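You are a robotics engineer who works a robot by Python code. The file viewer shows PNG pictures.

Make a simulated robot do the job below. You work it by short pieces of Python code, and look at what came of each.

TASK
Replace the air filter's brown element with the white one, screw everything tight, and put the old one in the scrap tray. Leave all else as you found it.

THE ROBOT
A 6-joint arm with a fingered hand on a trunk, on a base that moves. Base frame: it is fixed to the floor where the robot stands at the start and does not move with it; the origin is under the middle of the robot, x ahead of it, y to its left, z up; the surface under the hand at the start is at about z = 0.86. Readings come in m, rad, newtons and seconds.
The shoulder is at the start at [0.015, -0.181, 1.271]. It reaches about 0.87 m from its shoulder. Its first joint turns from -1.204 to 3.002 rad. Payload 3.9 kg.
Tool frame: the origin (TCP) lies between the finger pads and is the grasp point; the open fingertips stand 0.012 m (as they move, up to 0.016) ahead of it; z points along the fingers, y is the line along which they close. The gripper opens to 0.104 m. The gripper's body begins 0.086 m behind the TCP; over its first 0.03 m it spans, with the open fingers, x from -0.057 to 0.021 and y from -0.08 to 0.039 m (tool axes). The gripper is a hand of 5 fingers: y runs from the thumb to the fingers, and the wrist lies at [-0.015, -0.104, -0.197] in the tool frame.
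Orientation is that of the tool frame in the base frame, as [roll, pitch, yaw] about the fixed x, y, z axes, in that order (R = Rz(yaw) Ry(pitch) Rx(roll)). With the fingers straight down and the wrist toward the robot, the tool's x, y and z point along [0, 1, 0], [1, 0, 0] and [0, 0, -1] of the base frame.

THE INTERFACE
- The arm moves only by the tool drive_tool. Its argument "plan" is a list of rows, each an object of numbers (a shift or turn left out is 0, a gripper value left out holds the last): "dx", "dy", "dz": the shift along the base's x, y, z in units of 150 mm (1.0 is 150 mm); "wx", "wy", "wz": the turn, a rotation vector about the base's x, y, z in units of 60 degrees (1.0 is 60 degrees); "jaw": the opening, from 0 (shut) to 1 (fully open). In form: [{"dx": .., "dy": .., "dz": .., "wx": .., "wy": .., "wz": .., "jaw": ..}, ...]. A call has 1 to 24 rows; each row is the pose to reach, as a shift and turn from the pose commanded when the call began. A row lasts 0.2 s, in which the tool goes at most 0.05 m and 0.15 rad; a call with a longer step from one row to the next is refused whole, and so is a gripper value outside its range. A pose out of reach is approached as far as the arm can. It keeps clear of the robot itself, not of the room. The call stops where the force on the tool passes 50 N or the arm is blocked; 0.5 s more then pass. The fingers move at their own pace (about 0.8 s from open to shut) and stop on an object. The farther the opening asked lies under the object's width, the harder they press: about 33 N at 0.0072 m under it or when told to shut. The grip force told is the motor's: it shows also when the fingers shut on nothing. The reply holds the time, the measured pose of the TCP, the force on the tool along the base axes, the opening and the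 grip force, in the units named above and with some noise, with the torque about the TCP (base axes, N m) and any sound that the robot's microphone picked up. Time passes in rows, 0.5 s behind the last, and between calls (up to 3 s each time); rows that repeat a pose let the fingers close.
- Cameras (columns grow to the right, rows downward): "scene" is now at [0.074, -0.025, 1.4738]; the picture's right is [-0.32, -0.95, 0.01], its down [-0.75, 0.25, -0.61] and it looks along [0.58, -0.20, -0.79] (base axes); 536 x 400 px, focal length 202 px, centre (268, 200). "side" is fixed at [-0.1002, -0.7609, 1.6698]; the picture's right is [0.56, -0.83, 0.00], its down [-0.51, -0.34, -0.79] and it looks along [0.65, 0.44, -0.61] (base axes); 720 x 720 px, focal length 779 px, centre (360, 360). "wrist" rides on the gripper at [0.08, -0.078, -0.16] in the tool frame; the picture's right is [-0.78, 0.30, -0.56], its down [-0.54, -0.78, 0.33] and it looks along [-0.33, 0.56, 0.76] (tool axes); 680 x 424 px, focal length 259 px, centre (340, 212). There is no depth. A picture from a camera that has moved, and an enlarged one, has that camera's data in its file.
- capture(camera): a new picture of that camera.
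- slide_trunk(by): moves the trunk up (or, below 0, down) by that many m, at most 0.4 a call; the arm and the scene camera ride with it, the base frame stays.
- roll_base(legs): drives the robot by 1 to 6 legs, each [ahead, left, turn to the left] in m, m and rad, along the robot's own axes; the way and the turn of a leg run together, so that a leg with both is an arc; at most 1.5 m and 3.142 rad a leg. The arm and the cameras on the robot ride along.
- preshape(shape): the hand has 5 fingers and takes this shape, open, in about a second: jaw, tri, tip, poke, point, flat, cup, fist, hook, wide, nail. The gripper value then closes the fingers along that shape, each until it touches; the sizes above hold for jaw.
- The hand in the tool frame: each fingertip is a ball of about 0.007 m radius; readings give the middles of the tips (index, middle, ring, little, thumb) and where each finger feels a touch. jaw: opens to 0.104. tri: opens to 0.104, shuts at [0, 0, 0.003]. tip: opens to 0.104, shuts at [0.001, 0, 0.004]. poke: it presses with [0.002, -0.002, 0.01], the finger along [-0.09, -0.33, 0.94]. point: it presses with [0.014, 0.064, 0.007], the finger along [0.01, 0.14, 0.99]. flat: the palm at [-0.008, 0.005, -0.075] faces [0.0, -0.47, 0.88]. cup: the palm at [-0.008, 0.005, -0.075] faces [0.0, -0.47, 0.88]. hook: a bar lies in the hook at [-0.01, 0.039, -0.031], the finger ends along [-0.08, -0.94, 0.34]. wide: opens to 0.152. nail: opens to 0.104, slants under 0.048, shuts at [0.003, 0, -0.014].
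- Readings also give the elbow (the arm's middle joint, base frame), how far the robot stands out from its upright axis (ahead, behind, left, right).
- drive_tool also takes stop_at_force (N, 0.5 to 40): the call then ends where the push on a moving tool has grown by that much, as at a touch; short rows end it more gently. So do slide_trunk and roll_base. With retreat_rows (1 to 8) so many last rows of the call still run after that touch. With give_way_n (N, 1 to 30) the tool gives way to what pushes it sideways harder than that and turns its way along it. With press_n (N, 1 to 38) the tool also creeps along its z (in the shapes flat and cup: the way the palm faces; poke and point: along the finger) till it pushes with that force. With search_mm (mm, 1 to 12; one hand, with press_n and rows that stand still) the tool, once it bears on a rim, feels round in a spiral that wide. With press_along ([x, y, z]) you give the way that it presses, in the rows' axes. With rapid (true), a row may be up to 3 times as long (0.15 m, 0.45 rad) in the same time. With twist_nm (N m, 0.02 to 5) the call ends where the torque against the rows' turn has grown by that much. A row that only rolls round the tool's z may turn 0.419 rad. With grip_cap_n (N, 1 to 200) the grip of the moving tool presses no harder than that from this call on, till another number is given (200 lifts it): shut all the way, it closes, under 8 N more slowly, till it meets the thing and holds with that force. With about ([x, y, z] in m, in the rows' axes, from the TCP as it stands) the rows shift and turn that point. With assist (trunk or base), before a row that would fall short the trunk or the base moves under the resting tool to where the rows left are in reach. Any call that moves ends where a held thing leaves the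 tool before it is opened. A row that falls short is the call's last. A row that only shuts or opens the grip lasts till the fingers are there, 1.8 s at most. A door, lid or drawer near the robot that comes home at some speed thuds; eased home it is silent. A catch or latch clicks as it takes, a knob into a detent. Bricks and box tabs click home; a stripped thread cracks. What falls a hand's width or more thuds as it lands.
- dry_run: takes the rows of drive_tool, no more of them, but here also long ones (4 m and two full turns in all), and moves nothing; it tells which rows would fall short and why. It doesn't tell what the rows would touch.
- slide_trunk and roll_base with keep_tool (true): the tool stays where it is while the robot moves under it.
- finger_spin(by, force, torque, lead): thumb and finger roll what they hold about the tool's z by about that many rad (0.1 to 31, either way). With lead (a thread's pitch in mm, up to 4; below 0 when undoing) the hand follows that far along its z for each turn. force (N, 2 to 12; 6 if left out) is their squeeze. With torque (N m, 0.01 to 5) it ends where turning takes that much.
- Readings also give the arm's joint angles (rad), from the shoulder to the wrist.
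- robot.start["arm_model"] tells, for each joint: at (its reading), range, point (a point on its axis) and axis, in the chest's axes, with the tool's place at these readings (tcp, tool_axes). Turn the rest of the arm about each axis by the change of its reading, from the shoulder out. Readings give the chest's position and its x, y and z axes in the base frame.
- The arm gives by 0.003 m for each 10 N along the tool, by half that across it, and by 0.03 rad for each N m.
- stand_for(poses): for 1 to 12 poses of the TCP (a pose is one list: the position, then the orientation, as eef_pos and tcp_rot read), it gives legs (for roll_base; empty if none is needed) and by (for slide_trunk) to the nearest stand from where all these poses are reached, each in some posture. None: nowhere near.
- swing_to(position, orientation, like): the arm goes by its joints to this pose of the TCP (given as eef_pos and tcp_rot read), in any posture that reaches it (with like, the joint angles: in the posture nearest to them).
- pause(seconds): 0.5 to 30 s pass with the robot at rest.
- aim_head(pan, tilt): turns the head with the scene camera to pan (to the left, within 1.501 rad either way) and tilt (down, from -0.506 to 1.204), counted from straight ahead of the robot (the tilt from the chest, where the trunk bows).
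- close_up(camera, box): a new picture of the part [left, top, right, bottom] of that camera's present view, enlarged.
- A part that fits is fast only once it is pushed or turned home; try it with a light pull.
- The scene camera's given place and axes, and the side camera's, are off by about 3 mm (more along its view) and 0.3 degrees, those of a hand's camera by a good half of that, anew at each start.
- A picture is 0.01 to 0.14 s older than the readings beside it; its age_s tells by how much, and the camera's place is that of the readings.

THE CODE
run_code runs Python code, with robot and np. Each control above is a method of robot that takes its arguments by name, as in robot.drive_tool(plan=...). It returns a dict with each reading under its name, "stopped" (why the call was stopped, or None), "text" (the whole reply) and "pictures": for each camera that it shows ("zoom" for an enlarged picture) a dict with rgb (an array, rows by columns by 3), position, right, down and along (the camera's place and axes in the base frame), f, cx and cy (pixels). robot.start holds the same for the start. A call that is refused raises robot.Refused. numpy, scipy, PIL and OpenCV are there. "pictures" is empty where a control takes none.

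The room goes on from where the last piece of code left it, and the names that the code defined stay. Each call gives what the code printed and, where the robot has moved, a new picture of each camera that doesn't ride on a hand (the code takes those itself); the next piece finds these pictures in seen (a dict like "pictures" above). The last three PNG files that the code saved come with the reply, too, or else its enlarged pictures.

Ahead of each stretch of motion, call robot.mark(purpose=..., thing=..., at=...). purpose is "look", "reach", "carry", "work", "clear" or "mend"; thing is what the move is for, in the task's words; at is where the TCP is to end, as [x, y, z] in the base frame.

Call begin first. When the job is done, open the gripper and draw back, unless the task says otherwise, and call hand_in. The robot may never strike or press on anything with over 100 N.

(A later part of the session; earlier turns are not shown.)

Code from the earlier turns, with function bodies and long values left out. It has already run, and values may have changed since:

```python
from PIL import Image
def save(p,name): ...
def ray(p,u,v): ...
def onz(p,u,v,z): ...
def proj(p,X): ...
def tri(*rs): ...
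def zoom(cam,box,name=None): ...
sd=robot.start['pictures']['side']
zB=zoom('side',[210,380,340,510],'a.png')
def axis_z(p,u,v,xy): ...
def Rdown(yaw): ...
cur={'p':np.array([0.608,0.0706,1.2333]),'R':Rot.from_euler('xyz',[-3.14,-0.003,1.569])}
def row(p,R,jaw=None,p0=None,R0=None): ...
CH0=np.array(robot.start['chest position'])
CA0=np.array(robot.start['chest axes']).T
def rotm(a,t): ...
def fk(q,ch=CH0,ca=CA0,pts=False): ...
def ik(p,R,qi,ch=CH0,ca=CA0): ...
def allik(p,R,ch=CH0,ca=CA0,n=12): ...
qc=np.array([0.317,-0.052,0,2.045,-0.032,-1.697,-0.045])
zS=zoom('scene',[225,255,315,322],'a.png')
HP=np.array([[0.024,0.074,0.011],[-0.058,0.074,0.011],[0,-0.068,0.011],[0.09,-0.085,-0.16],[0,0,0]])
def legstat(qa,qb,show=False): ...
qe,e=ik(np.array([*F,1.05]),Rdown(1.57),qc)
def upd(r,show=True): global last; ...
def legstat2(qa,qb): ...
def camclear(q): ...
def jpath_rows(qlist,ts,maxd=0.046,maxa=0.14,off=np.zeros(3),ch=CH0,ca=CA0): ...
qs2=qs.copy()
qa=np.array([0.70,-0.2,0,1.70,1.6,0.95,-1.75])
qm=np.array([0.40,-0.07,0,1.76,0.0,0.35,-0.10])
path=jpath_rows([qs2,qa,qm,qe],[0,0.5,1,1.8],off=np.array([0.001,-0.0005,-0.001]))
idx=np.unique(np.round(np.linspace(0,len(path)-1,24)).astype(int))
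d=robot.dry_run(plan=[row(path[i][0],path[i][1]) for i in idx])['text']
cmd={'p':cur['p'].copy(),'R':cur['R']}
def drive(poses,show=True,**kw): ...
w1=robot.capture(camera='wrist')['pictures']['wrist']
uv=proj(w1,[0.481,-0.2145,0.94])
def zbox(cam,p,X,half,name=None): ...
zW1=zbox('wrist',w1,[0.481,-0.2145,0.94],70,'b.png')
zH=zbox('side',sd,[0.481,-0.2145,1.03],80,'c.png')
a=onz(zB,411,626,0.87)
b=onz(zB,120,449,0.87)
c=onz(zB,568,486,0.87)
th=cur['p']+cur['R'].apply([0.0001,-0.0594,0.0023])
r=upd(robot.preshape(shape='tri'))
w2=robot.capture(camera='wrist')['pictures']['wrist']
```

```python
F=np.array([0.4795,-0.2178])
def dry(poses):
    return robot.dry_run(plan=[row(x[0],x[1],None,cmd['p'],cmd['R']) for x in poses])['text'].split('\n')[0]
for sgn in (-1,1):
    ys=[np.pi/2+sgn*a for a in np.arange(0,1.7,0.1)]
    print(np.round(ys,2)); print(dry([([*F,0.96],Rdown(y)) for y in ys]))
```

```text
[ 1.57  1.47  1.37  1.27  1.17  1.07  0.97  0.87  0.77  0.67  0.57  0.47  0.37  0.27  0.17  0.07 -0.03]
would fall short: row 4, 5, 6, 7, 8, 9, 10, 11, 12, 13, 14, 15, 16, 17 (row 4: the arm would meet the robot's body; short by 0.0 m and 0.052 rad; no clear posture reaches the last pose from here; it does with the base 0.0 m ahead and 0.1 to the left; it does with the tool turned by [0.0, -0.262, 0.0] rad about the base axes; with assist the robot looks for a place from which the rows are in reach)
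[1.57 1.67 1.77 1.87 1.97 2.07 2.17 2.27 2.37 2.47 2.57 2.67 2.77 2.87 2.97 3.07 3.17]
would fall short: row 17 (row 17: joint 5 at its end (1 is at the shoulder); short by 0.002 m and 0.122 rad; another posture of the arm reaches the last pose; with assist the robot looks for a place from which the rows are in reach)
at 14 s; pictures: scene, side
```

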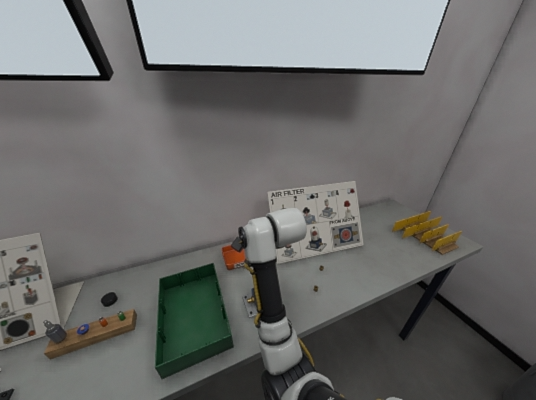

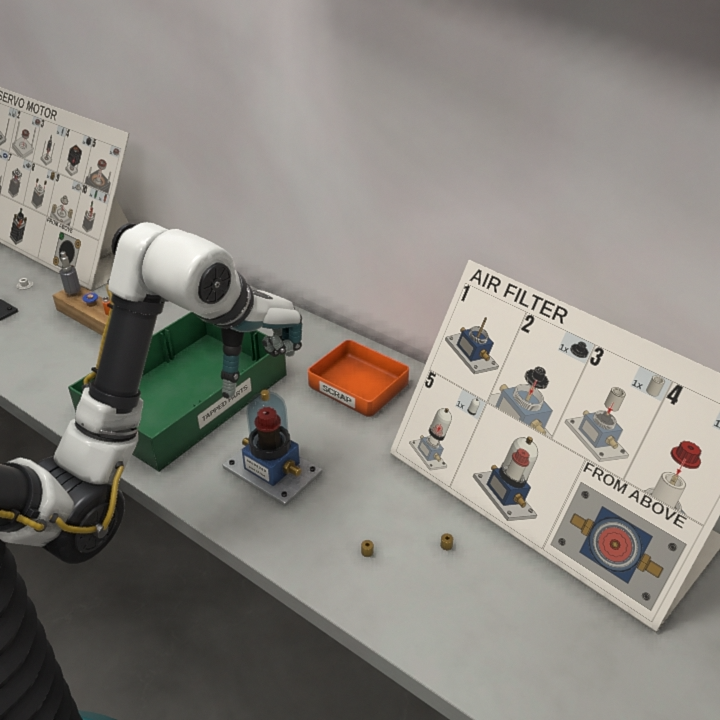

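```python
def yawrange(P,ch,ca=CA0):
    q,e=ik(np.array(P),Rdown(1.57),qc,ch,ca); out=[]
    if e>1e-3: return None
    for sgn in (-1,1):
        qq=q.copy();y=1.57
        while abs(y-1.57)<2.2:
            q2,e=ik(np.array(P),Rdown(y+sgn*0.1),qq,ch,ca)
            if e>1e-3 or q2[1]<-0.15 or abs(q2[5])>1.97: break
            y+=sgn*0.1;qq=q2
        out.append(round(y,2))
    return out,q
for dx in (0,-0.03):
  for dy in (0,0.1,0.15,0.2,0.25):
    ch=CH0+[dx,dy,0]
    print(dx,dy,yawrange([*F,0.96],ch),yawrange([*F,1.04],ch)[0],'tray',ik(np.array([0.70,-0.19,0.888]),Rdown(1.4),qc,ch))
```

```text
0 0 ([1.37, 2.87], array([ 0.3201, -0.0487,  0.    ,  2.0582, -0.0469, -1.7125, -0.0224])) [1.37, 1.57] tray (array([ 0.8977, -0.0967,  0.    ,  0.7583, -0.2321, -1.0136,  0.2847]), np.float64(9.119519138282896e-12))
0 0.1 ([0.07, 2.97], array([ 0.2543,  0.4266,  0.    ,  2.0454,  0.3887, -1.5969,  0.1911])) [0.67, 2.87] tray (array([ 0.9349,  0.0761,  0.    ,  0.7072, -0.0353, -0.9829,  0.1358]), np.float64(6.022174220457581e-09))
0 0.15 ([0.07, 2.97], array([ 0.2084,  0.6491,  0.    ,  1.9929,  0.5767, -1.4612,  0.2526])) [0.67, 2.87] tray (array([ 0.9966,  0.1581,  0.    ,  0.5876,  0.0583, -0.9253,  0.0496]), np.float64(2.2238570890232617e-11))
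0 0.2 ([-0.03, 2.97], array([ 0.1673,  0.8352,  0.    ,  1.9097,  0.7384, -1.3137,  0.2586])) [0.57, 2.77] tray (array([ 1.1836,  0.231 ,  0.    ,  0.2176,  0.1427, -0.7436, -0.0834]), np.float64(0.0013847922473986401))
0 0.25 ([-0.13, 2.97], array([ 0.1479,  0.9691,  0.    ,  1.7971,  0.881 , -1.1902,  0.2016])) [0.37, 2.77] tray (array([ 1.1713,  0.3025,  0.    ,  0.233 ,  0.2255, -0.7194, -0.1756]), np.float64(0.01468945614022847))
-0.03 0 ([1.37, 2.87], array([ 0.3917, -0.0423,  0.    ,  1.9444, -0.0415, -1.6705, -0.0148])) [1.37, 2.57] tray (array([ 1.1498, -0.0859,  0.    ,  0.2513, -0.2588, -0.7656,  0.3668]), np.float64(1.1466921454871509e-11))
-0.03 0.1 ([-0.03, 2.97], array([ 0.3515,  0.3624,  0.    ,  1.925 ,  0.3434, -1.5899,  0.124 ])) [0.37, 2.77] tray (array([ 1.198 ,  0.0679,  0.    ,  0.1763, -0.0717, -0.6989,  0.1573]), np.float64(0.005248362017698221))
-0.03 0.15 ([-0.13, 2.97], array([ 0.3278,  0.5472,  0.    ,  1.8718,  0.5143, -1.4936,  0.1562])) [0.37, 2.77] tray (array([ 1.1914,  0.1426,  0.    ,  0.1944,  0.022 , -0.6869,  0.05  ]), np.float64(0.012692467982229474))
-0.03 0.2 ([-0.23, 2.97], array([ 0.3132,  0.7013,  0.    ,  1.7883,  0.663 , -1.388 ,  0.143 ])) [0.27, 2.77] tray (array([ 1.1825,  0.2146,  0.    ,  0.211 ,  0.1098, -0.6702, -0.0496]), np.float64(0.022962567500209963))
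-0.03 0.25 ([-0.43, 3.07], array([ 0.32  ,  0.8147,  0.    ,  1.6738,  0.7904, -1.2972,  0.0787])) [0.07, 2.67] tray (array([ 1.1717,  0.2831,  0.    ,  0.2259,  0.191 , -0.649 , -0.1408]), np.float64(0.03592684802813203))
at 14 s; pictures: none, as the robot has not moved
```

```python
robot.mark(purpose='reach',thing='air filter bowl',at=[0.4795,-0.2178,0.96])
r=upd(robot.roll_base(legs=[[0,0.13,0]],keep_tool=True)); print(r['robot x, y, heading'],r['chest position'])
cmd['p']=cur['p'].copy();cmd['R']=cur['R']
n=10
desc=[(np.array([*F,1.05-0.09*(i/n)]),Rdown(1.57+(0.35-1.57)*i/n),0.85) for i in range(1,n+1)]
print(dry(desc+[([*F,0.96],Rdown(y)) for y in np.linspace(0.35,2.85,12)]))
```

```text
t 17.2 stop None p [0.4783, -0.214, 1.0498] rot [-3.141, -0.001, 1.573] F [0.0, 0.2, 0.0] T [0.0, 0.03, 0.02] open 0.1016 grip 0.0 q [0.407, 0.632, 0.0, 2.117, 0.618, -1.758, 0.314]
[-0.0004, 0.129, 0.002] [-0.0245, 0.1278, 1.2696]
every row is in reach
at 17 s; pictures: scene, side
```

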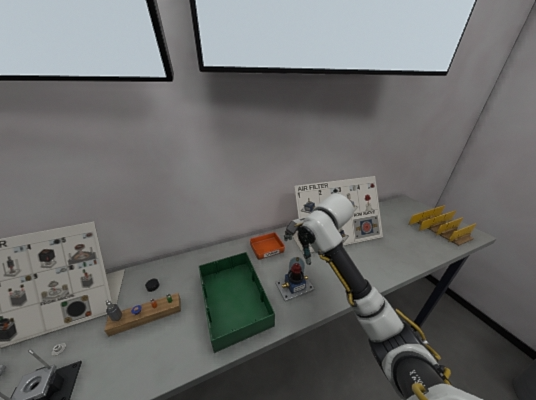

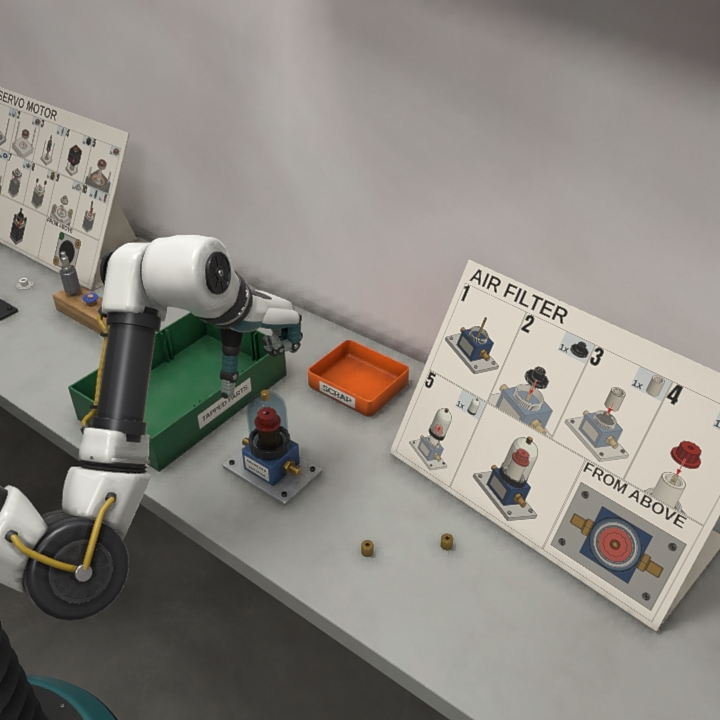

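```python
r=drive(desc,stop_at_force=8); print(r['fingertips'])
def look(X=None,hs=65,hw=100,hc=34,tag=''):
    X=cur['p'] if X is None else np.array(X)
    a=zbox('side',sd,X,hs,'a.png')
    sc=robot.capture(camera='scene')['pictures']['scene']; b=zbox('scene',sc,X,hc,'b.png')
    w=robot.capture(camera='wrist')['pictures']['wrist']; c=zbox('wrist',w,X,hw,'c.png')
    return a,b,c
L1=look()
```

```text
t 21.4 stop None p [0.4789, -0.2175, 0.9598] rot [-3.136, 0.0, 0.35] F [-0.1, -0.2, 1.4] T [-0.01, 0.02, 0.03] open 0.0878 grip 0.0 q [0.452, 0.075, 0.0, 1.735, -0.552, -1.861, 0.953]
    joints allow a turn about the tool's z of: [0.349, -2.618]
[[0.0091, 0.0507, 0.0038], [-0.0087, 0.0508, 0.004], [-0.0247, -0.0074, -0.0541], [-0.0373, -0.007, -0.061], [-0.0002, -0.052, 0.0023]]
at 21 s; pictures: scene, side, a.png, b.png, c.png
```

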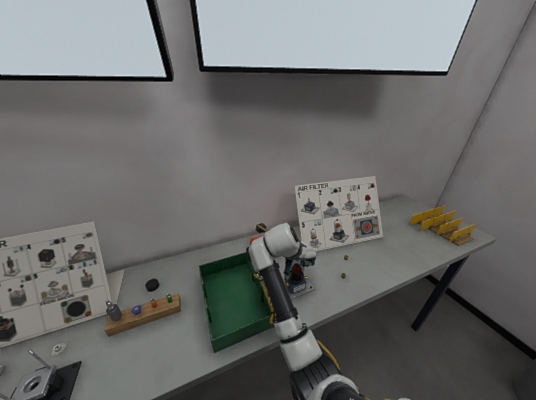

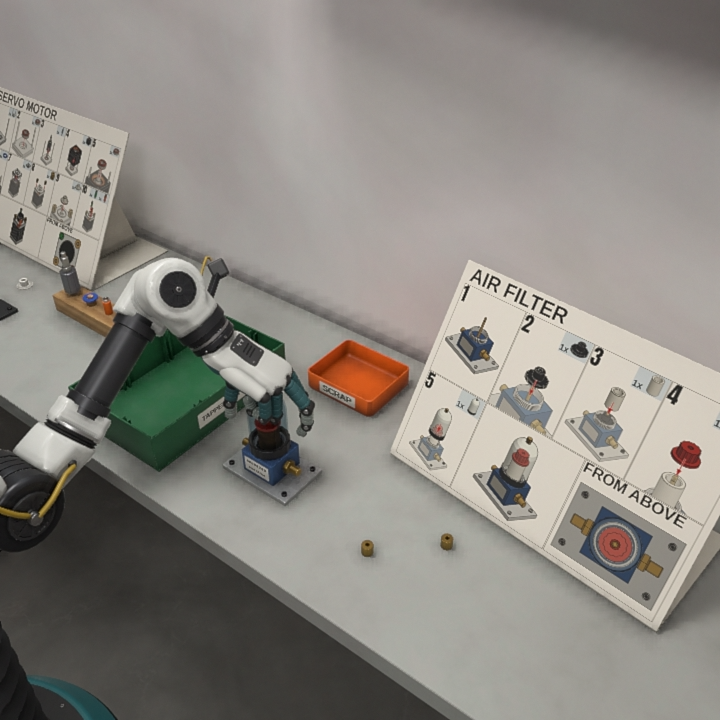

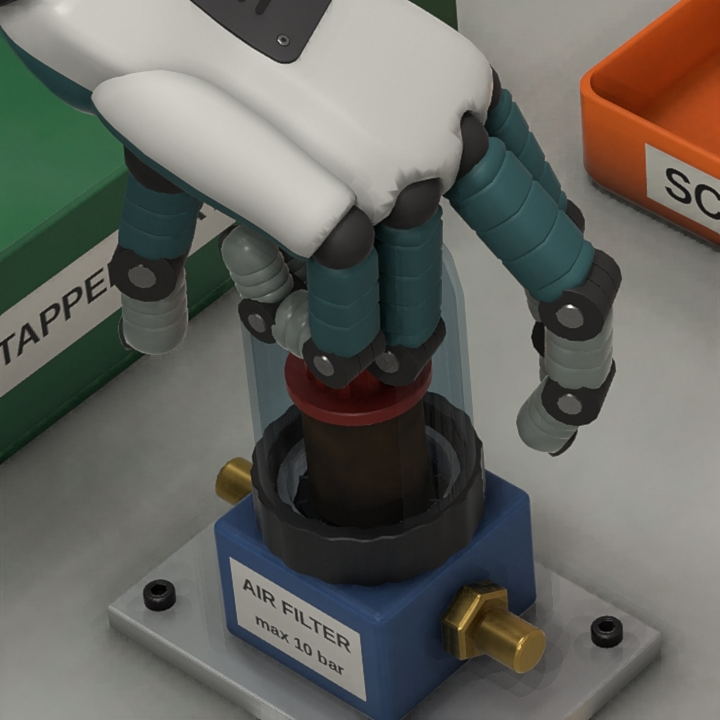

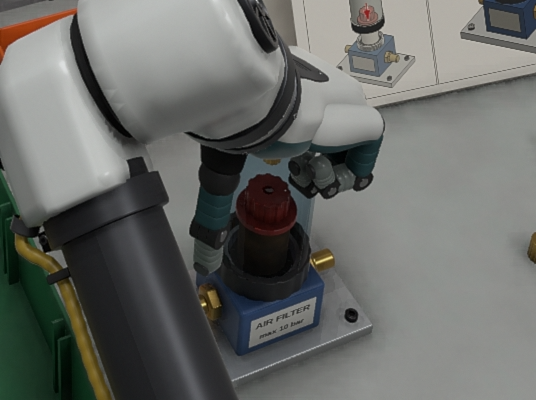

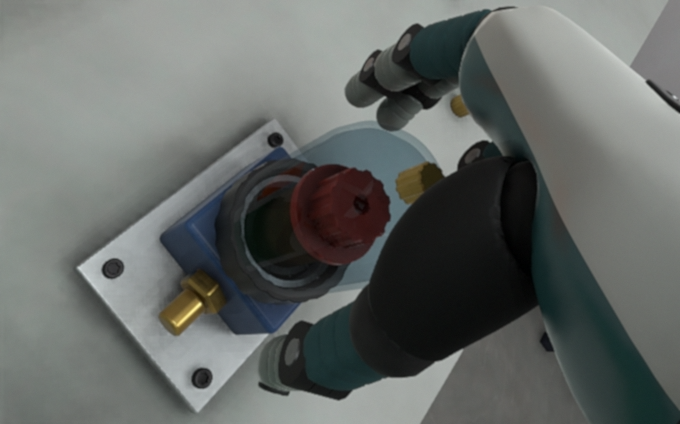

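```python
zW3=L1[2]
print('nut',tri(ray(zW3,361,203),ray(zW1,384,208)),tri(ray(zW3,361,203),ray(zB,315,183)))
print('BL',tri(ray(zW3,114,268),ray(zW1,223,120)))
print('FL',tri(ray(zW3,203,378),ray(zW1,134,249)),tri(ray(zW3,203,378),ray(zB,120,449)))
print('BR',tri(ray(zW3,277,139),ray(zB,568,486)))
for z in (0.868,0.870,0.872,0.874):
    a=onz(zW3,203,378,z);b=onz(zW3,277,139,z);c=onz(zW3,114,268,z);print(z,(a+b)/2,np.linalg.norm(a-c),np.linalg.norm(b-c))
for z in (0.966,0.968,0.97,0.972): print(onz(zW3,361,203,z),onz(zW1,384,208,z))
```

```text
nut (array([ 0.479 , -0.2178,  0.9725]), [0.0002252343729387391, 0.0002252343729386938]) (array([ 0.4787, -0.2175,  0.9726]), [0.0005780427492825112, 0.000578042749282508])
BL (array([ 0.5112, -0.1709,  0.876 ]), [0.00012287878531274377, 0.00012287878531279568])
FL (array([ 0.4526, -0.1674,  0.8756]), [9.705019655456661e-05, 9.705019655445316e-05]) (array([ 0.4517, -0.1667,  0.8755]), [0.001197566382575382, 0.0011975663825754886])
BR (array([ 0.5053, -0.2693,  0.8755]), [0.00018295024404709685, 0.00018295024404717104])
0.868 [ 0.4776 -0.2215  0.868 ] 0.060489017794906695 0.10149440856080842
0.87 [ 0.478  -0.2207  0.87  ] 0.06001008653762319 0.10069081070997066
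0.872 [ 0.4783 -0.2199  0.872 ] 0.05953115528033969 0.0998872128591329
0.874 [ 0.4787 -0.2191  0.874 ] 0.05905222402305624 0.09908361500829517
[ 0.477  -0.2225  0.966 ] [ 0.4811 -0.2198  0.966 ]
[ 0.4777 -0.2211  0.968 ] [ 0.4804 -0.2191  0.968 ]
[ 0.4783 -0.2198  0.97  ] [ 0.4797 -0.2185  0.97  ]
[ 0.4789 -0.2184  0.972 ] [ 0.4791 -0.2178  0.972 ]
at 21 s; pictures: none, as the robot has not moved
```

```python
F=np.array([0.479,-0.218])
robot.mark(purpose='work',thing='air filter bowl (unscrew)',at=[*F,0.96])
r=drive([(cmd['p'],cmd['R'],0.0)],grip_cap_n=25); print(r['fingertips'])
```

```text
t 23.3 stop None p [0.4789, -0.2174, 0.9598] rot [-3.136, 0.0, 0.35] F [-0.8, -0.4, -0.5] T [-0.02, 0.0, 0.01] open 0.0461 grip 24.9 q [0.452, 0.073, 0.0, 1.735, -0.552, -1.861, 0.951]
    mean force: [-0.07, -0.06, 0.06] | touch: [[0.0085, 0.0257, 0.0035], [-0.0077, 0.0263, 0.0043], -, -, [0.0002, -0.0263, 0.0031]] | joints allow a turn about the tool's z of: [0.349, -2.618]
[[0.0091, 0.0305, 0.0038], [-0.0087, 0.0307, 0.003], [-0.0243, -0.0068, -0.0569], [-0.036, -0.0077, -0.0629], [0.0002, -0.0306, 0.0027]]
at 23 s; pictures: scene, side
```

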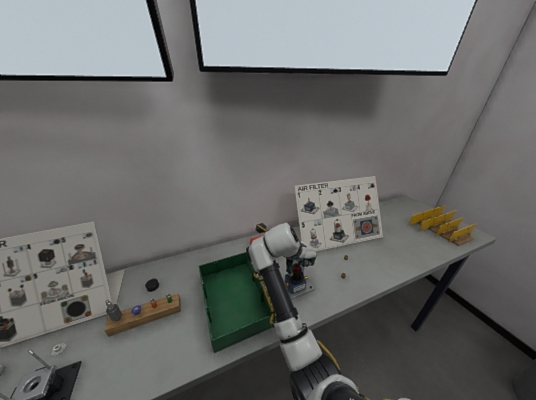

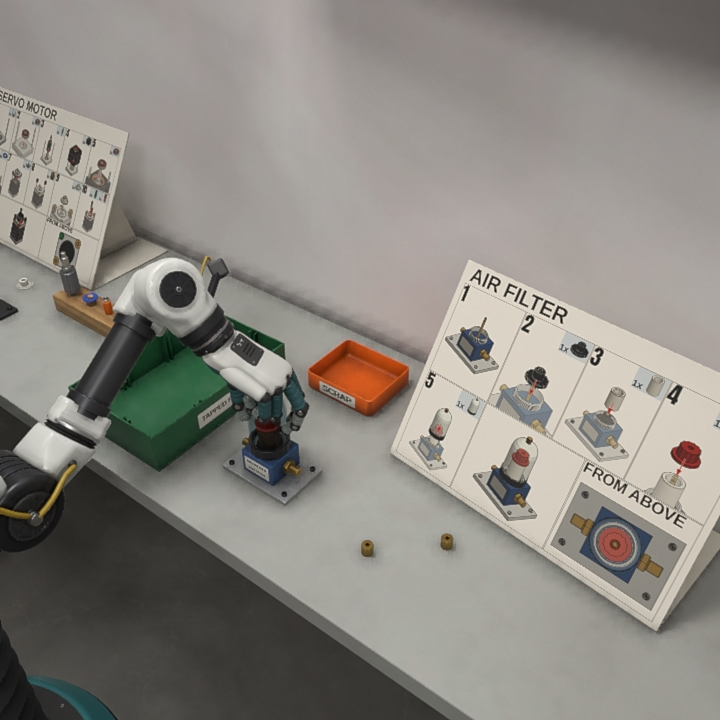

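```python
yaw=0.35
for y in (0.39,0.45,0.55):
    r=drive([([*F,0.96],Rdown((yaw+y)/2)),([*F,0.96],Rdown(y))],twist_nm=1.2); yaw=y
    print(r['fingertips'])
    if r['stopped']: break
L=look()
```

```text
t 24.1 stop None p [0.4787, -0.2176, 0.9599] rot [3.141, 0.007, 0.386] F [1.1, -0.5, 1.5] T [0.06, 0.03, -0.09] open 0.0417 grip 25.0 q [0.445, 0.077, 0.0, 1.747, -0.543, -1.85, 0.922]
    touch: [[0.0065, 0.0255, 0.0048], [-0.0094, 0.0264, 0.004], -, -, [0.0011, -0.0264, 0.0025]] | joints allow a turn about the tool's z of: [0.349, -2.618]
[[0.0083, 0.029, 0.0041], [-0.0099, 0.0301, 0.0038], [-0.0249, -0.007, -0.0643], [-0.0357, -0.008, -0.0689], [0.0022, -0.0308, 0.0025]]
t 24.7 stop None p [0.4784, -0.2178, 0.9599] rot [-3.141, 0.006, 0.435] F [0.2, -0.6, 3.1] T [0.03, 0.04, -0.29] open 0.0416 grip 25.1 q [0.433, 0.086, 0.0, 1.766, -0.515, -1.834, 0.887]
    touch: [[0.0064, 0.0263, 0.0035], [-0.0089, 0.0252, 0.0039], -, -, [0.002, -0.0264, 0.0032]] | joints allow a turn about the tool's z of: [0.524, -2.618]
[[0.0083, 0.029, 0.0041], [-0.0099, 0.0287, 0.0044], [-0.0254, -0.0051, -0.0645], [-0.0366, -0.0067, -0.0697], [0.0025, -0.0311, 0.0037]]
t 25.5 stop None p [0.4784, -0.2178, 0.9599] rot [3.14, -0.001, 0.54] F [-0.1, -1.5, 2.4] T [0.08, 0.02, -0.37] open 0.0415 grip 25.3 q [0.407, 0.106, 0.0, 1.813, -0.454, -1.805, 0.813]
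    touch: [[0.0071, 0.0261, 0.0041], [-0.0075, 0.0252, 0.0038], -, -, [0.0021, -0.026, 0.0034]] | joints allow a turn about the tool's z of: [0.524, -2.443]
[[0.0083, 0.029, 0.0041], [-0.0086, 0.0286, 0.0041], [-0.0247, -0.0039, -0.0656], [-0.0378, -0.0055, -0.0706], [0.0025, -0.0311, 0.0037]]
at 26 s; pictures: scene, side, a.png, b.png, c.png
```

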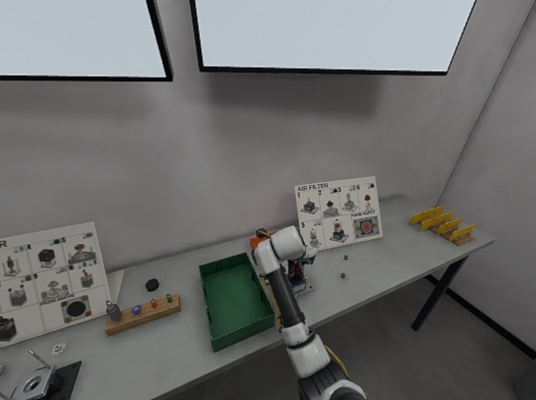

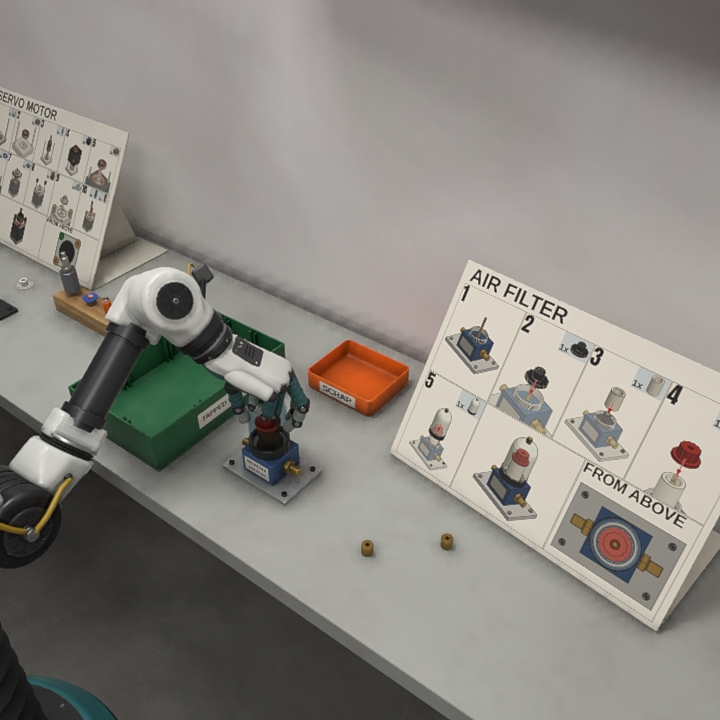

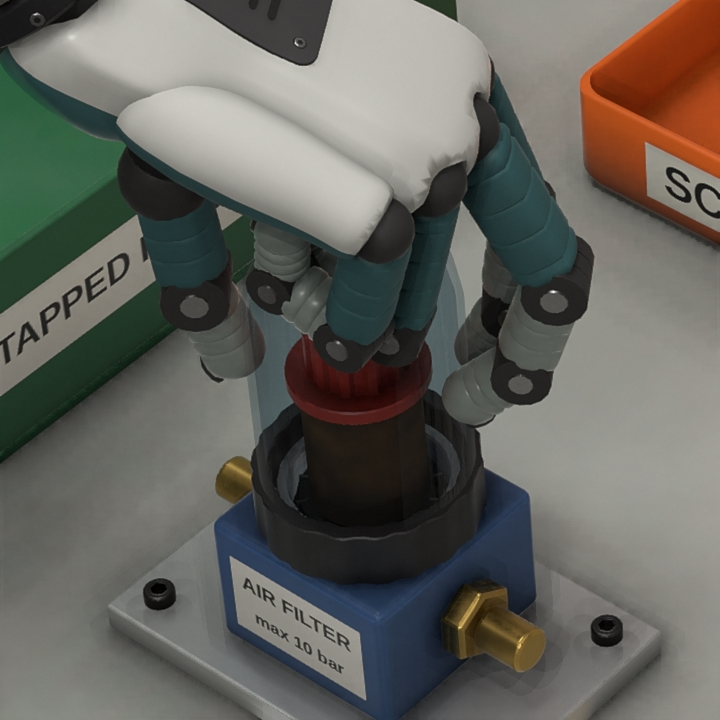

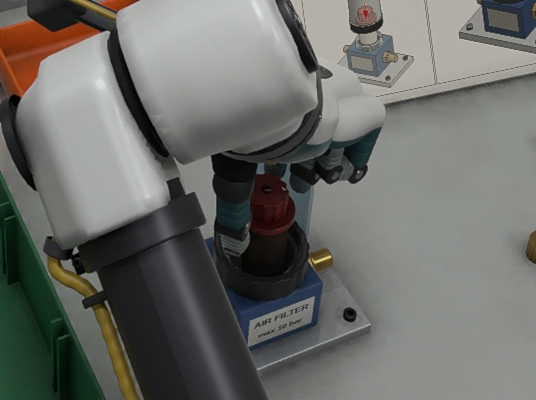

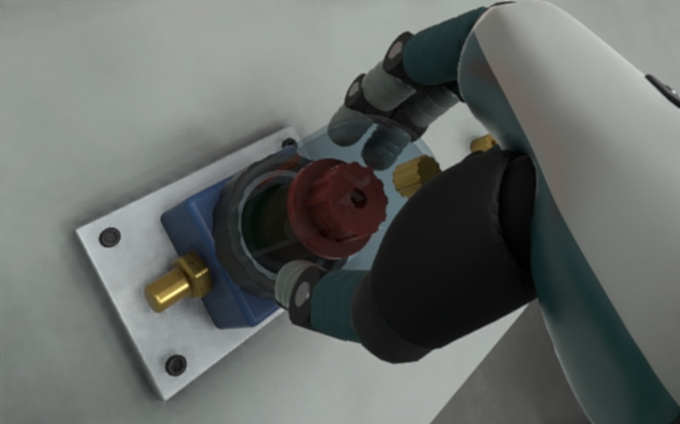

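```python
def stroke(y0,y1,z0,z1,step=0.3,jaw=None,xy=None):
    xy=F if xy is None else xy
    n=int(np.ceil(abs(y1-y0)/step))
    return [(np.array([*xy,z0+(z1-z0)*i/n]),Rdown(y0+(y1-y0)*i/n),jaw) for i in range(1,n+1)]
r=drive(stroke(0.55,0.95,0.96,0.9602,0.14),twist_nm=1.0)
if not r['stopped']:
    r=drive(stroke(0.95,2.8,0.9602,0.961,0.14),twist_nm=1.0)
print(r['fingertips'])
L=look()
zB2=zoom('side',[210,380,340,510])
```

```text
t 26.6 stop None p [0.4807, -0.2161, 0.9604] rot [-3.141, -0.001, 0.952] F [2.4, 2.8, 3.1] T [0.02, -0.01, -0.04] open 0.0404 grip 24.9 q [0.323, 0.239, 0.0, 1.953, -0.126, -1.716, 0.557]
    touch: [[0.0074, 0.0257, 0.004], [-0.0078, 0.0261, 0.0043], -, -, [-0.0036, -0.0254, 0.0029]] | joints allow a turn about the tool's z of: [1.047, -2.094]
t 29.8 stop None p [0.4791, -0.2183, 0.9613] rot [-3.139, 0.002, 2.799] F [-1.2, -1.9, -1.1] T [-0.02, 0.01, -0.03] open 0.0408 grip 25.4 q [0.511, 0.677, 0.0, 1.62, 1.299, -1.785, -0.965]
    touch: [[0.0078, 0.0254, 0.0037], [-0.0084, 0.0248, 0.0051], -, -, [0.0008, -0.027, 0.003]] | joints allow a turn about the tool's z of: [2.793, -0.175]
[[0.0093, 0.0287, 0.004], [-0.0093, 0.0288, 0.0039], [-0.0247, -0.0039, -0.0656], [-0.0378, -0.0055, -0.0706], [0.0024, -0.0308, 0.003]]
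at 30 s; pictures: scene, side, a.png, b.png, c.png
```

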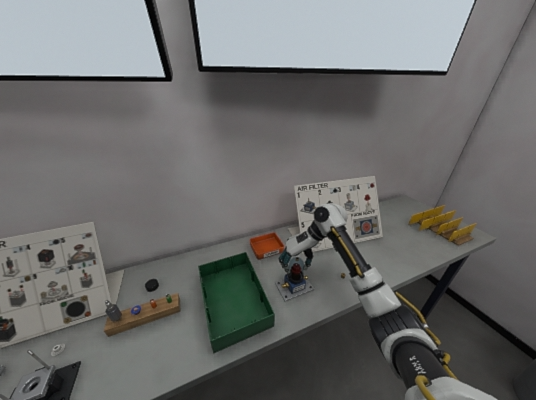

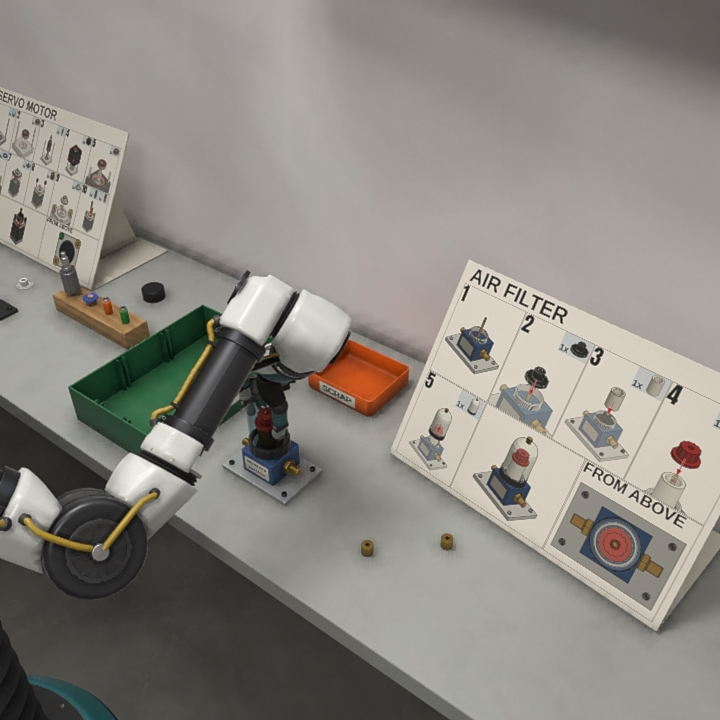

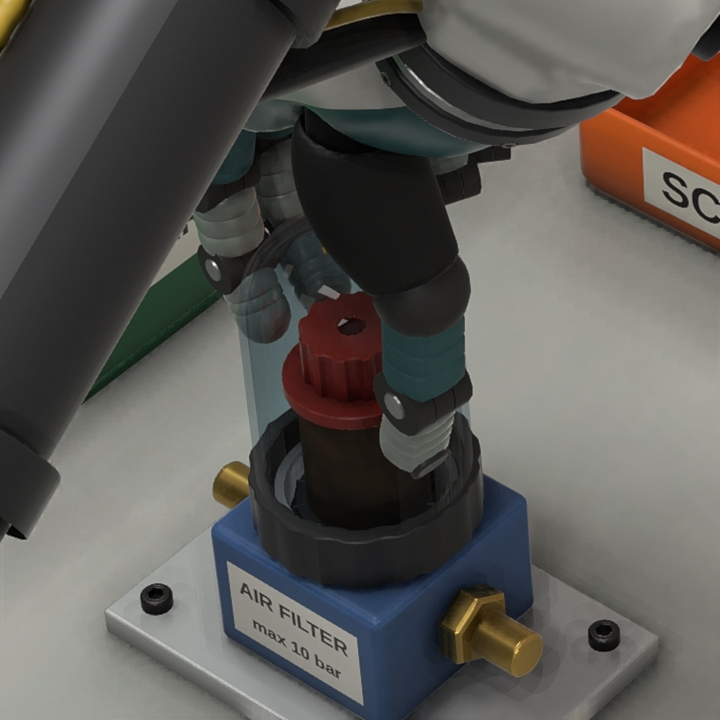

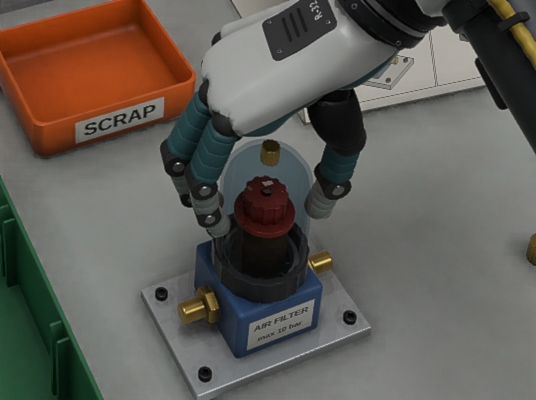

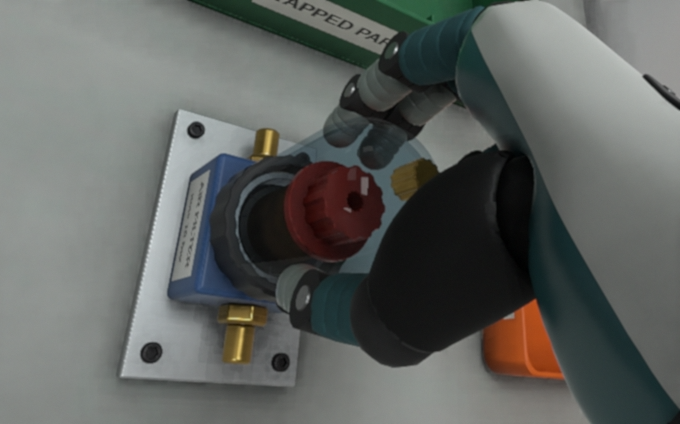

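```python
def side_pair(ps,box,name,scale=2):
    ims=[Image.fromarray(p['rgb']).crop(box) for p in ps]
    W=sum(i.width for i in ims);im=Image.new('RGB',(W,ims[0].height));x=0
    for i in ims: im.paste(i,(x,0));x+=i.width
    im=im.resize((im.width*scale,im.height*scale),Image.LANCZOS);im.save(name)
side_pair([zB,zB2],(190,300,470,500),'a.png')
def edge(p,u0=300,u1=345,v0=405,v1=470):
    a=p['rgb'][v0:v1,u0:u1].astype(float); b=(a[...,2]-a[...,0]).mean(1)
    return b
print(np.round(edge(zB)).astype(int));print(np.round(edge(zB2)).astype(int))
print(proj(zB,[*F,0.91])-proj(zB,[*F,0.911]))
```

```text
[ 1  1  1  1  1  1  1  1  1  1  2  2  2  2  2  2  2  2  3  3  3  3  3  3  4  4  4  4  4  4  4  4  4  4  4  4  4  4  5  8 13 20 26 31 35 39 42 44 46
 47 48 49 50 51 52 52 53 54 54 54 55 54 54 54 54]
[ 1  1  1  1  1  1  1  1  1  1  1  2  2  2  2  2  2  2  2  2  2  2  2  3  3  3  3  3  3  3  3  3  3  3  4  4  5  6  9 13 18 23 26 29 32 35 38 40 42
 43 44 45 46 46 47 48 48 49 49 50 51 51 51 51 51]
[0.2784 2.8737]
at 30 s; pictures: a.png
```

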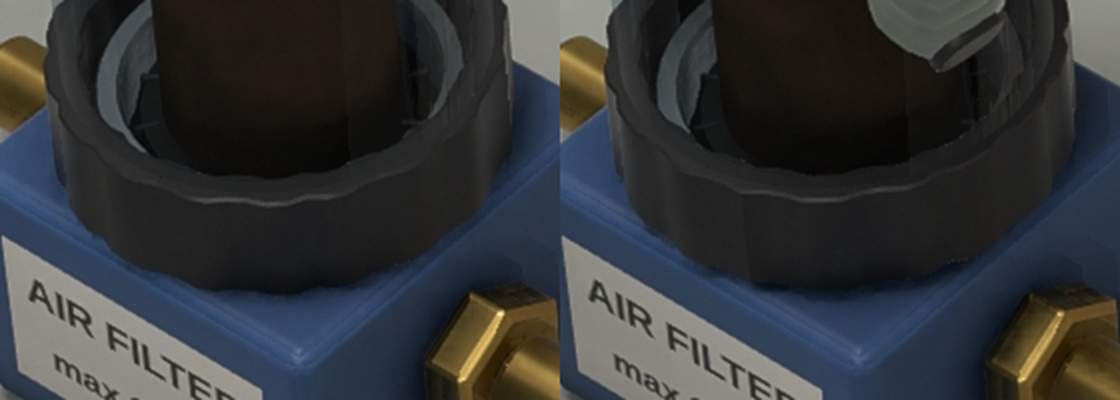

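```python
Y0,Y1=0.35,2.8
def undo_stroke(z0,rise,open_jaw=0.68):
    poses=[(cmd['p'].copy(),cmd['R'],open_jaw)]
    zc=cmd['p'][2]
    poses+=stroke(Y1,Y0,zc,z0,0.36,open_jaw)
    poses+=[(np.array([*F,z0]),Rdown(Y0),open_jaw),(np.array([*F,z0]),Rdown(Y0),0.0)]
    poses+=stroke(Y0,Y1,z0,z0+rise,0.205,0.0)
    poses+=[poses[-1],poses[-1]]
    return poses
P=undo_stroke(0.961,0.0018);print(len(P))
r=drive(P,grip_cap_n=15)
zB3=zoom('side',[210,380,340,510]);side_pair([zB,zB3],(190,300,470,500),'a.png')
```

```text
24
t 36.9 stop None p [0.479, -0.2182, 0.9618] rot [3.136, -0.001, 2.801] F [-1.9, 0.5, -0.1] T [-0.02, -0.02, -0.05] open 0.0445 grip 14.7 q [0.511, 0.681, 0.0, 1.618, 1.309, -1.782, -0.967]
    mean force: [-2.6, -0.34, -0.63] | touch: [[0.0079, 0.0248, 0.0037], [-0.0068, 0.0265, 0.0038], -, -, [0.001, -0.0265, 0.0033]] | joints allow a turn about the tool's z of: [2.793, -0.175]
at 37 s; pictures: scene, side, a.png
```

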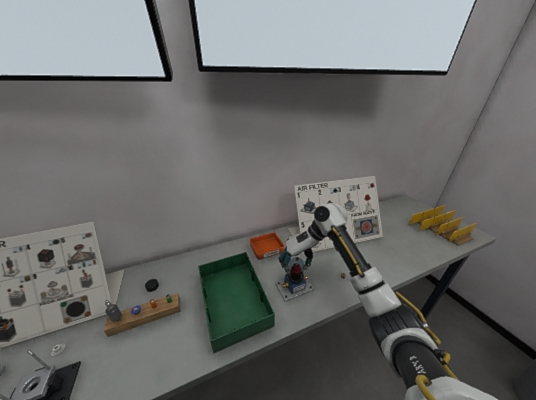

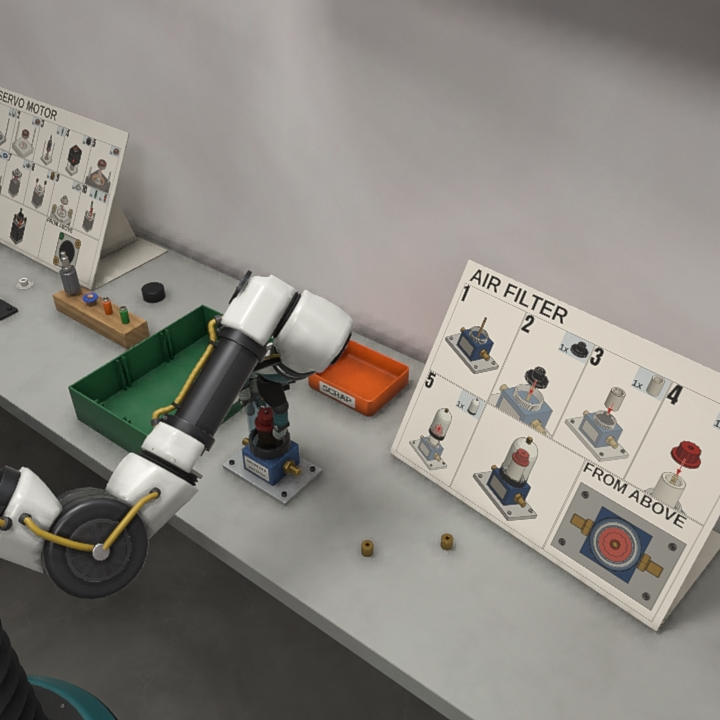

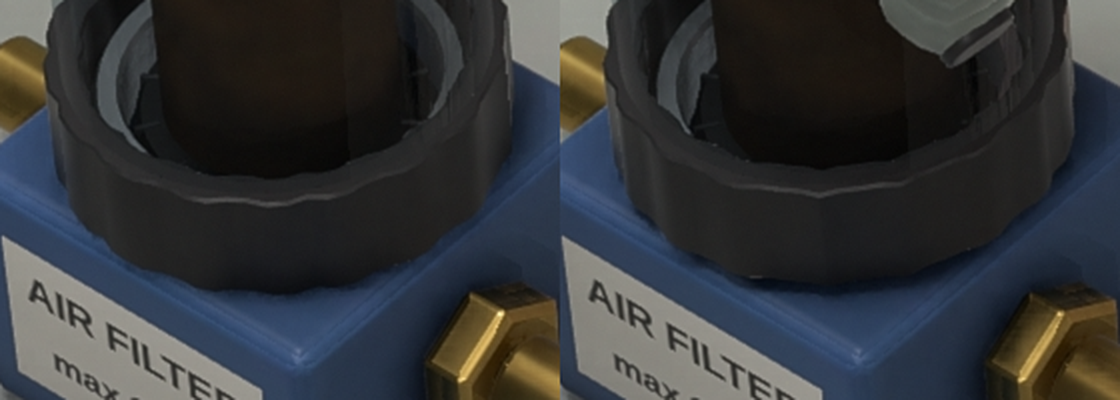

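```python
zs=[]
for z0 in (0.962,0.963):
    r=drive(undo_stroke(z0,0.003))
    zs.append(zoom('side',[210,380,340,510]))
    if r['stopped'] or r['mean force'][2]>-1.2: break
side_pair([zB]+zs,(190,300,470,500),'a.png')
```

```text
t 43.7 stop None p [0.4802, -0.2178, 0.9626] rot [3.136, 0.0, 2.801] F [1.4, -2.5, -3.7] T [-0.06, -0.01, -0.03] open 0.0449 grip 14.8 q [0.511, 0.682, 0.0, 1.625, 1.309, -1.784, -0.962]
    mean force: [0.14, -2.03, -3.94] | touch: [[0.0066, 0.0249, 0.0043], [-0.006, 0.0238, 0.0036], -, -, [0.0011, -0.0261, 0.0036]] | joints allow a turn about the tool's z of: [2.793, -0.175]
t 51.5 stop None p [0.4787, -0.2187, 0.9638] rot [3.14, -0.004, 2.802] F [-1.4, -0.8, -3.0] T [-0.05, 0.01, -0.05] open 0.0449 grip 14.6 q [0.517, 0.681, 0.0, 1.62, 1.309, -1.791, -0.96]
    mean force: [-1.99, -0.29, -2.87] | touch: [[0.0078, 0.025, 0.0035], [-0.0077, 0.0257, 0.0046], -, -, [0.0001, -0.0275, 0.0027]] | joints allow a turn about the tool's z of: [2.793, -0.175]
at 52 s; pictures: scene, side, a.png
```

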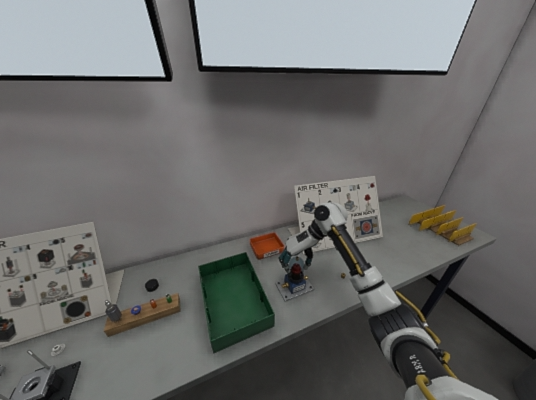

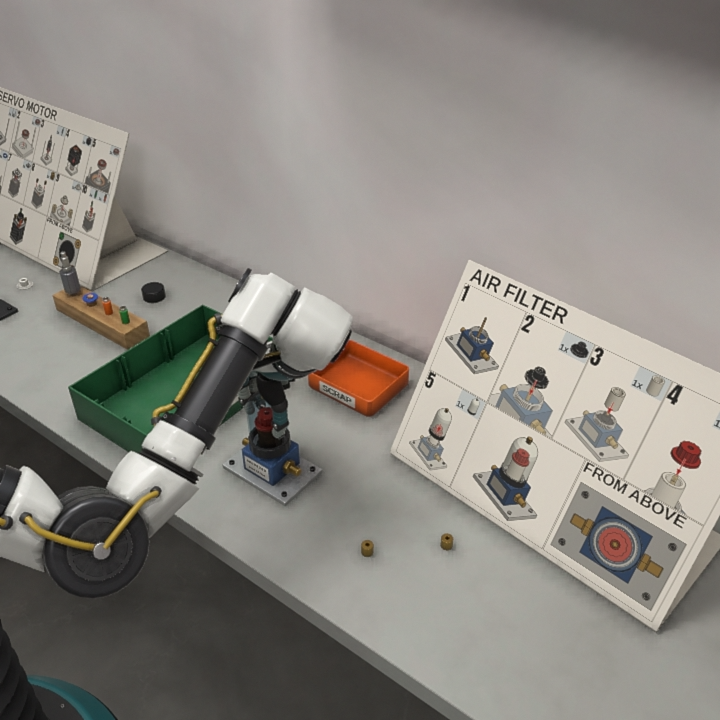

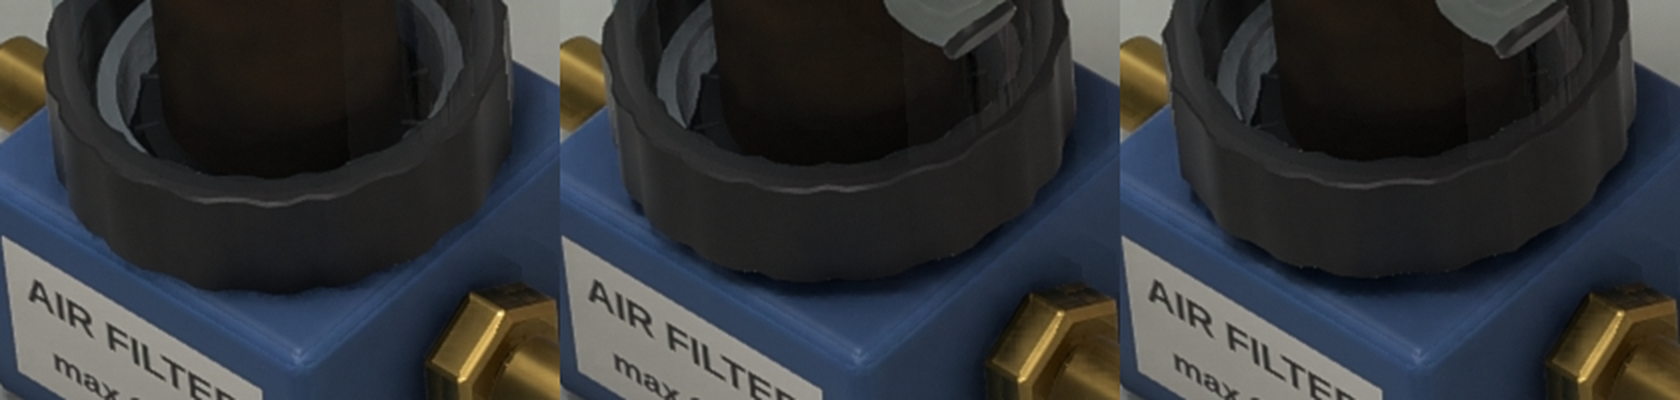

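```python
zs=[];nst=4
for k in range(4):
    z0=0.9605+0.0008*nst
    r=drive(undo_stroke(z0,0.003)); nst+=1
    zs.append(zoom('side',[210,380,340,510]))
    if r['stopped'] or r['mean force'][2]>-1.5: break
print(nst)
side_pair(zs[-3:],(190,280,470,480),'a.png')
```

```text
t 58.7 stop None p [0.4794, -0.2183, 0.9643] rot [3.14, 0.0, 2.805] F [-1.5, -0.9, 0.3] T [-0.07, 0.04, -0.04] open 0.0445 grip 15.2 q [0.518, 0.679, 0.0, 1.62, 1.306, -1.792, -0.962]
    mean force: [-1.61, -1.29, -0.36] | touch: [[0.0066, 0.0259, 0.004], [-0.0071, 0.0256, 0.0037], -, -, [0.0015, -0.0277, 0.003]] | joints allow a turn about the tool's z of: [2.793, -0.175]
5
at 59 s; pictures: scene, side, a.png
```

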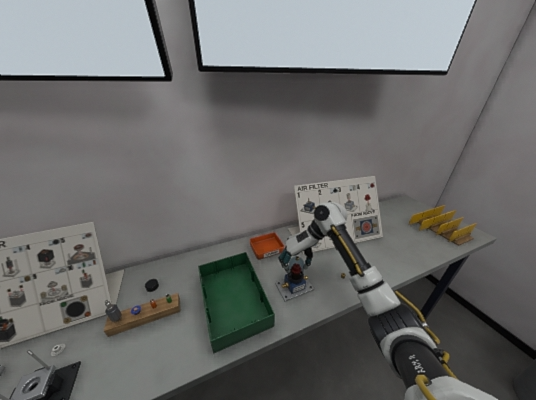

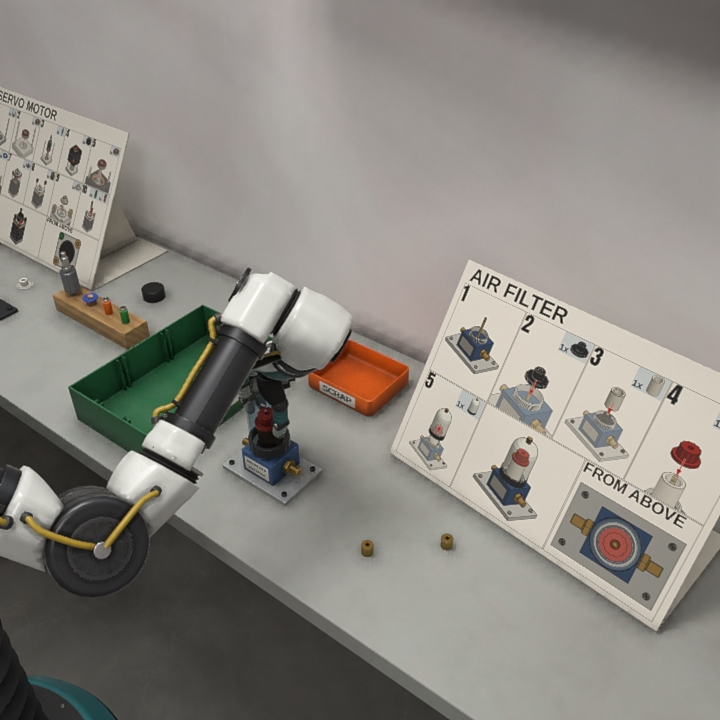

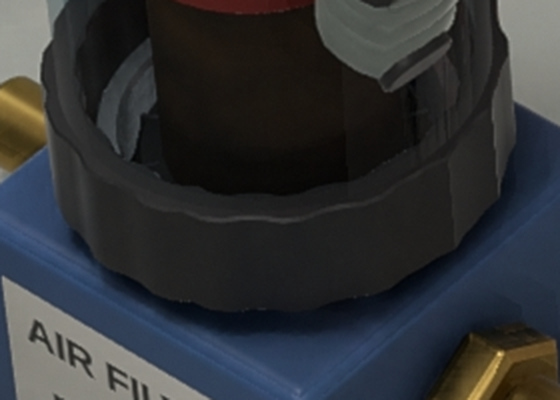

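```python
cmd['p'][2]=cur['p'][2]+0.0003
z=cmd['p'][2]
r=drive([(np.array([*F,z+d]),Rdown(Y1)) for d in (0.0015,0.003,0.0045,0.006,0.008)],stop_at_force=4)
zz=zoom('side',[210,380,340,510]);side_pair([zs[-1],zz],(190,280,470,480),'a.png')
```

```text
t 60.0 stop stopped in row 4: the force on the tool changed by as much as was asked; the commanded pose now lies on the row's line, as far along as the tool got p [0.4791, -0.2181, 0.9643] rot [-3.14, -0.002, 2.799] F [-2.8, -0.9, 0.9] T [0.0, -0.01, -0.04] open 0.0445 grip 15.1 q [0.517, 0.679, 0.0, 1.621, 1.304, -1.791, -0.96]
    touch: [[0.0072, 0.0252, 0.0038], [-0.0073, 0.0262, 0.0039], -, -, [0.0001, -0.027, 0.0026]] | joints allow a turn about the tool's z of: [2.793, -0.175] | stopped in row 4: the force on the tool changed by as much as was asked; the commanded pose now lies on the row's line, as far along as the tool got
at 60 s; pictures: scene, side, a.png
```

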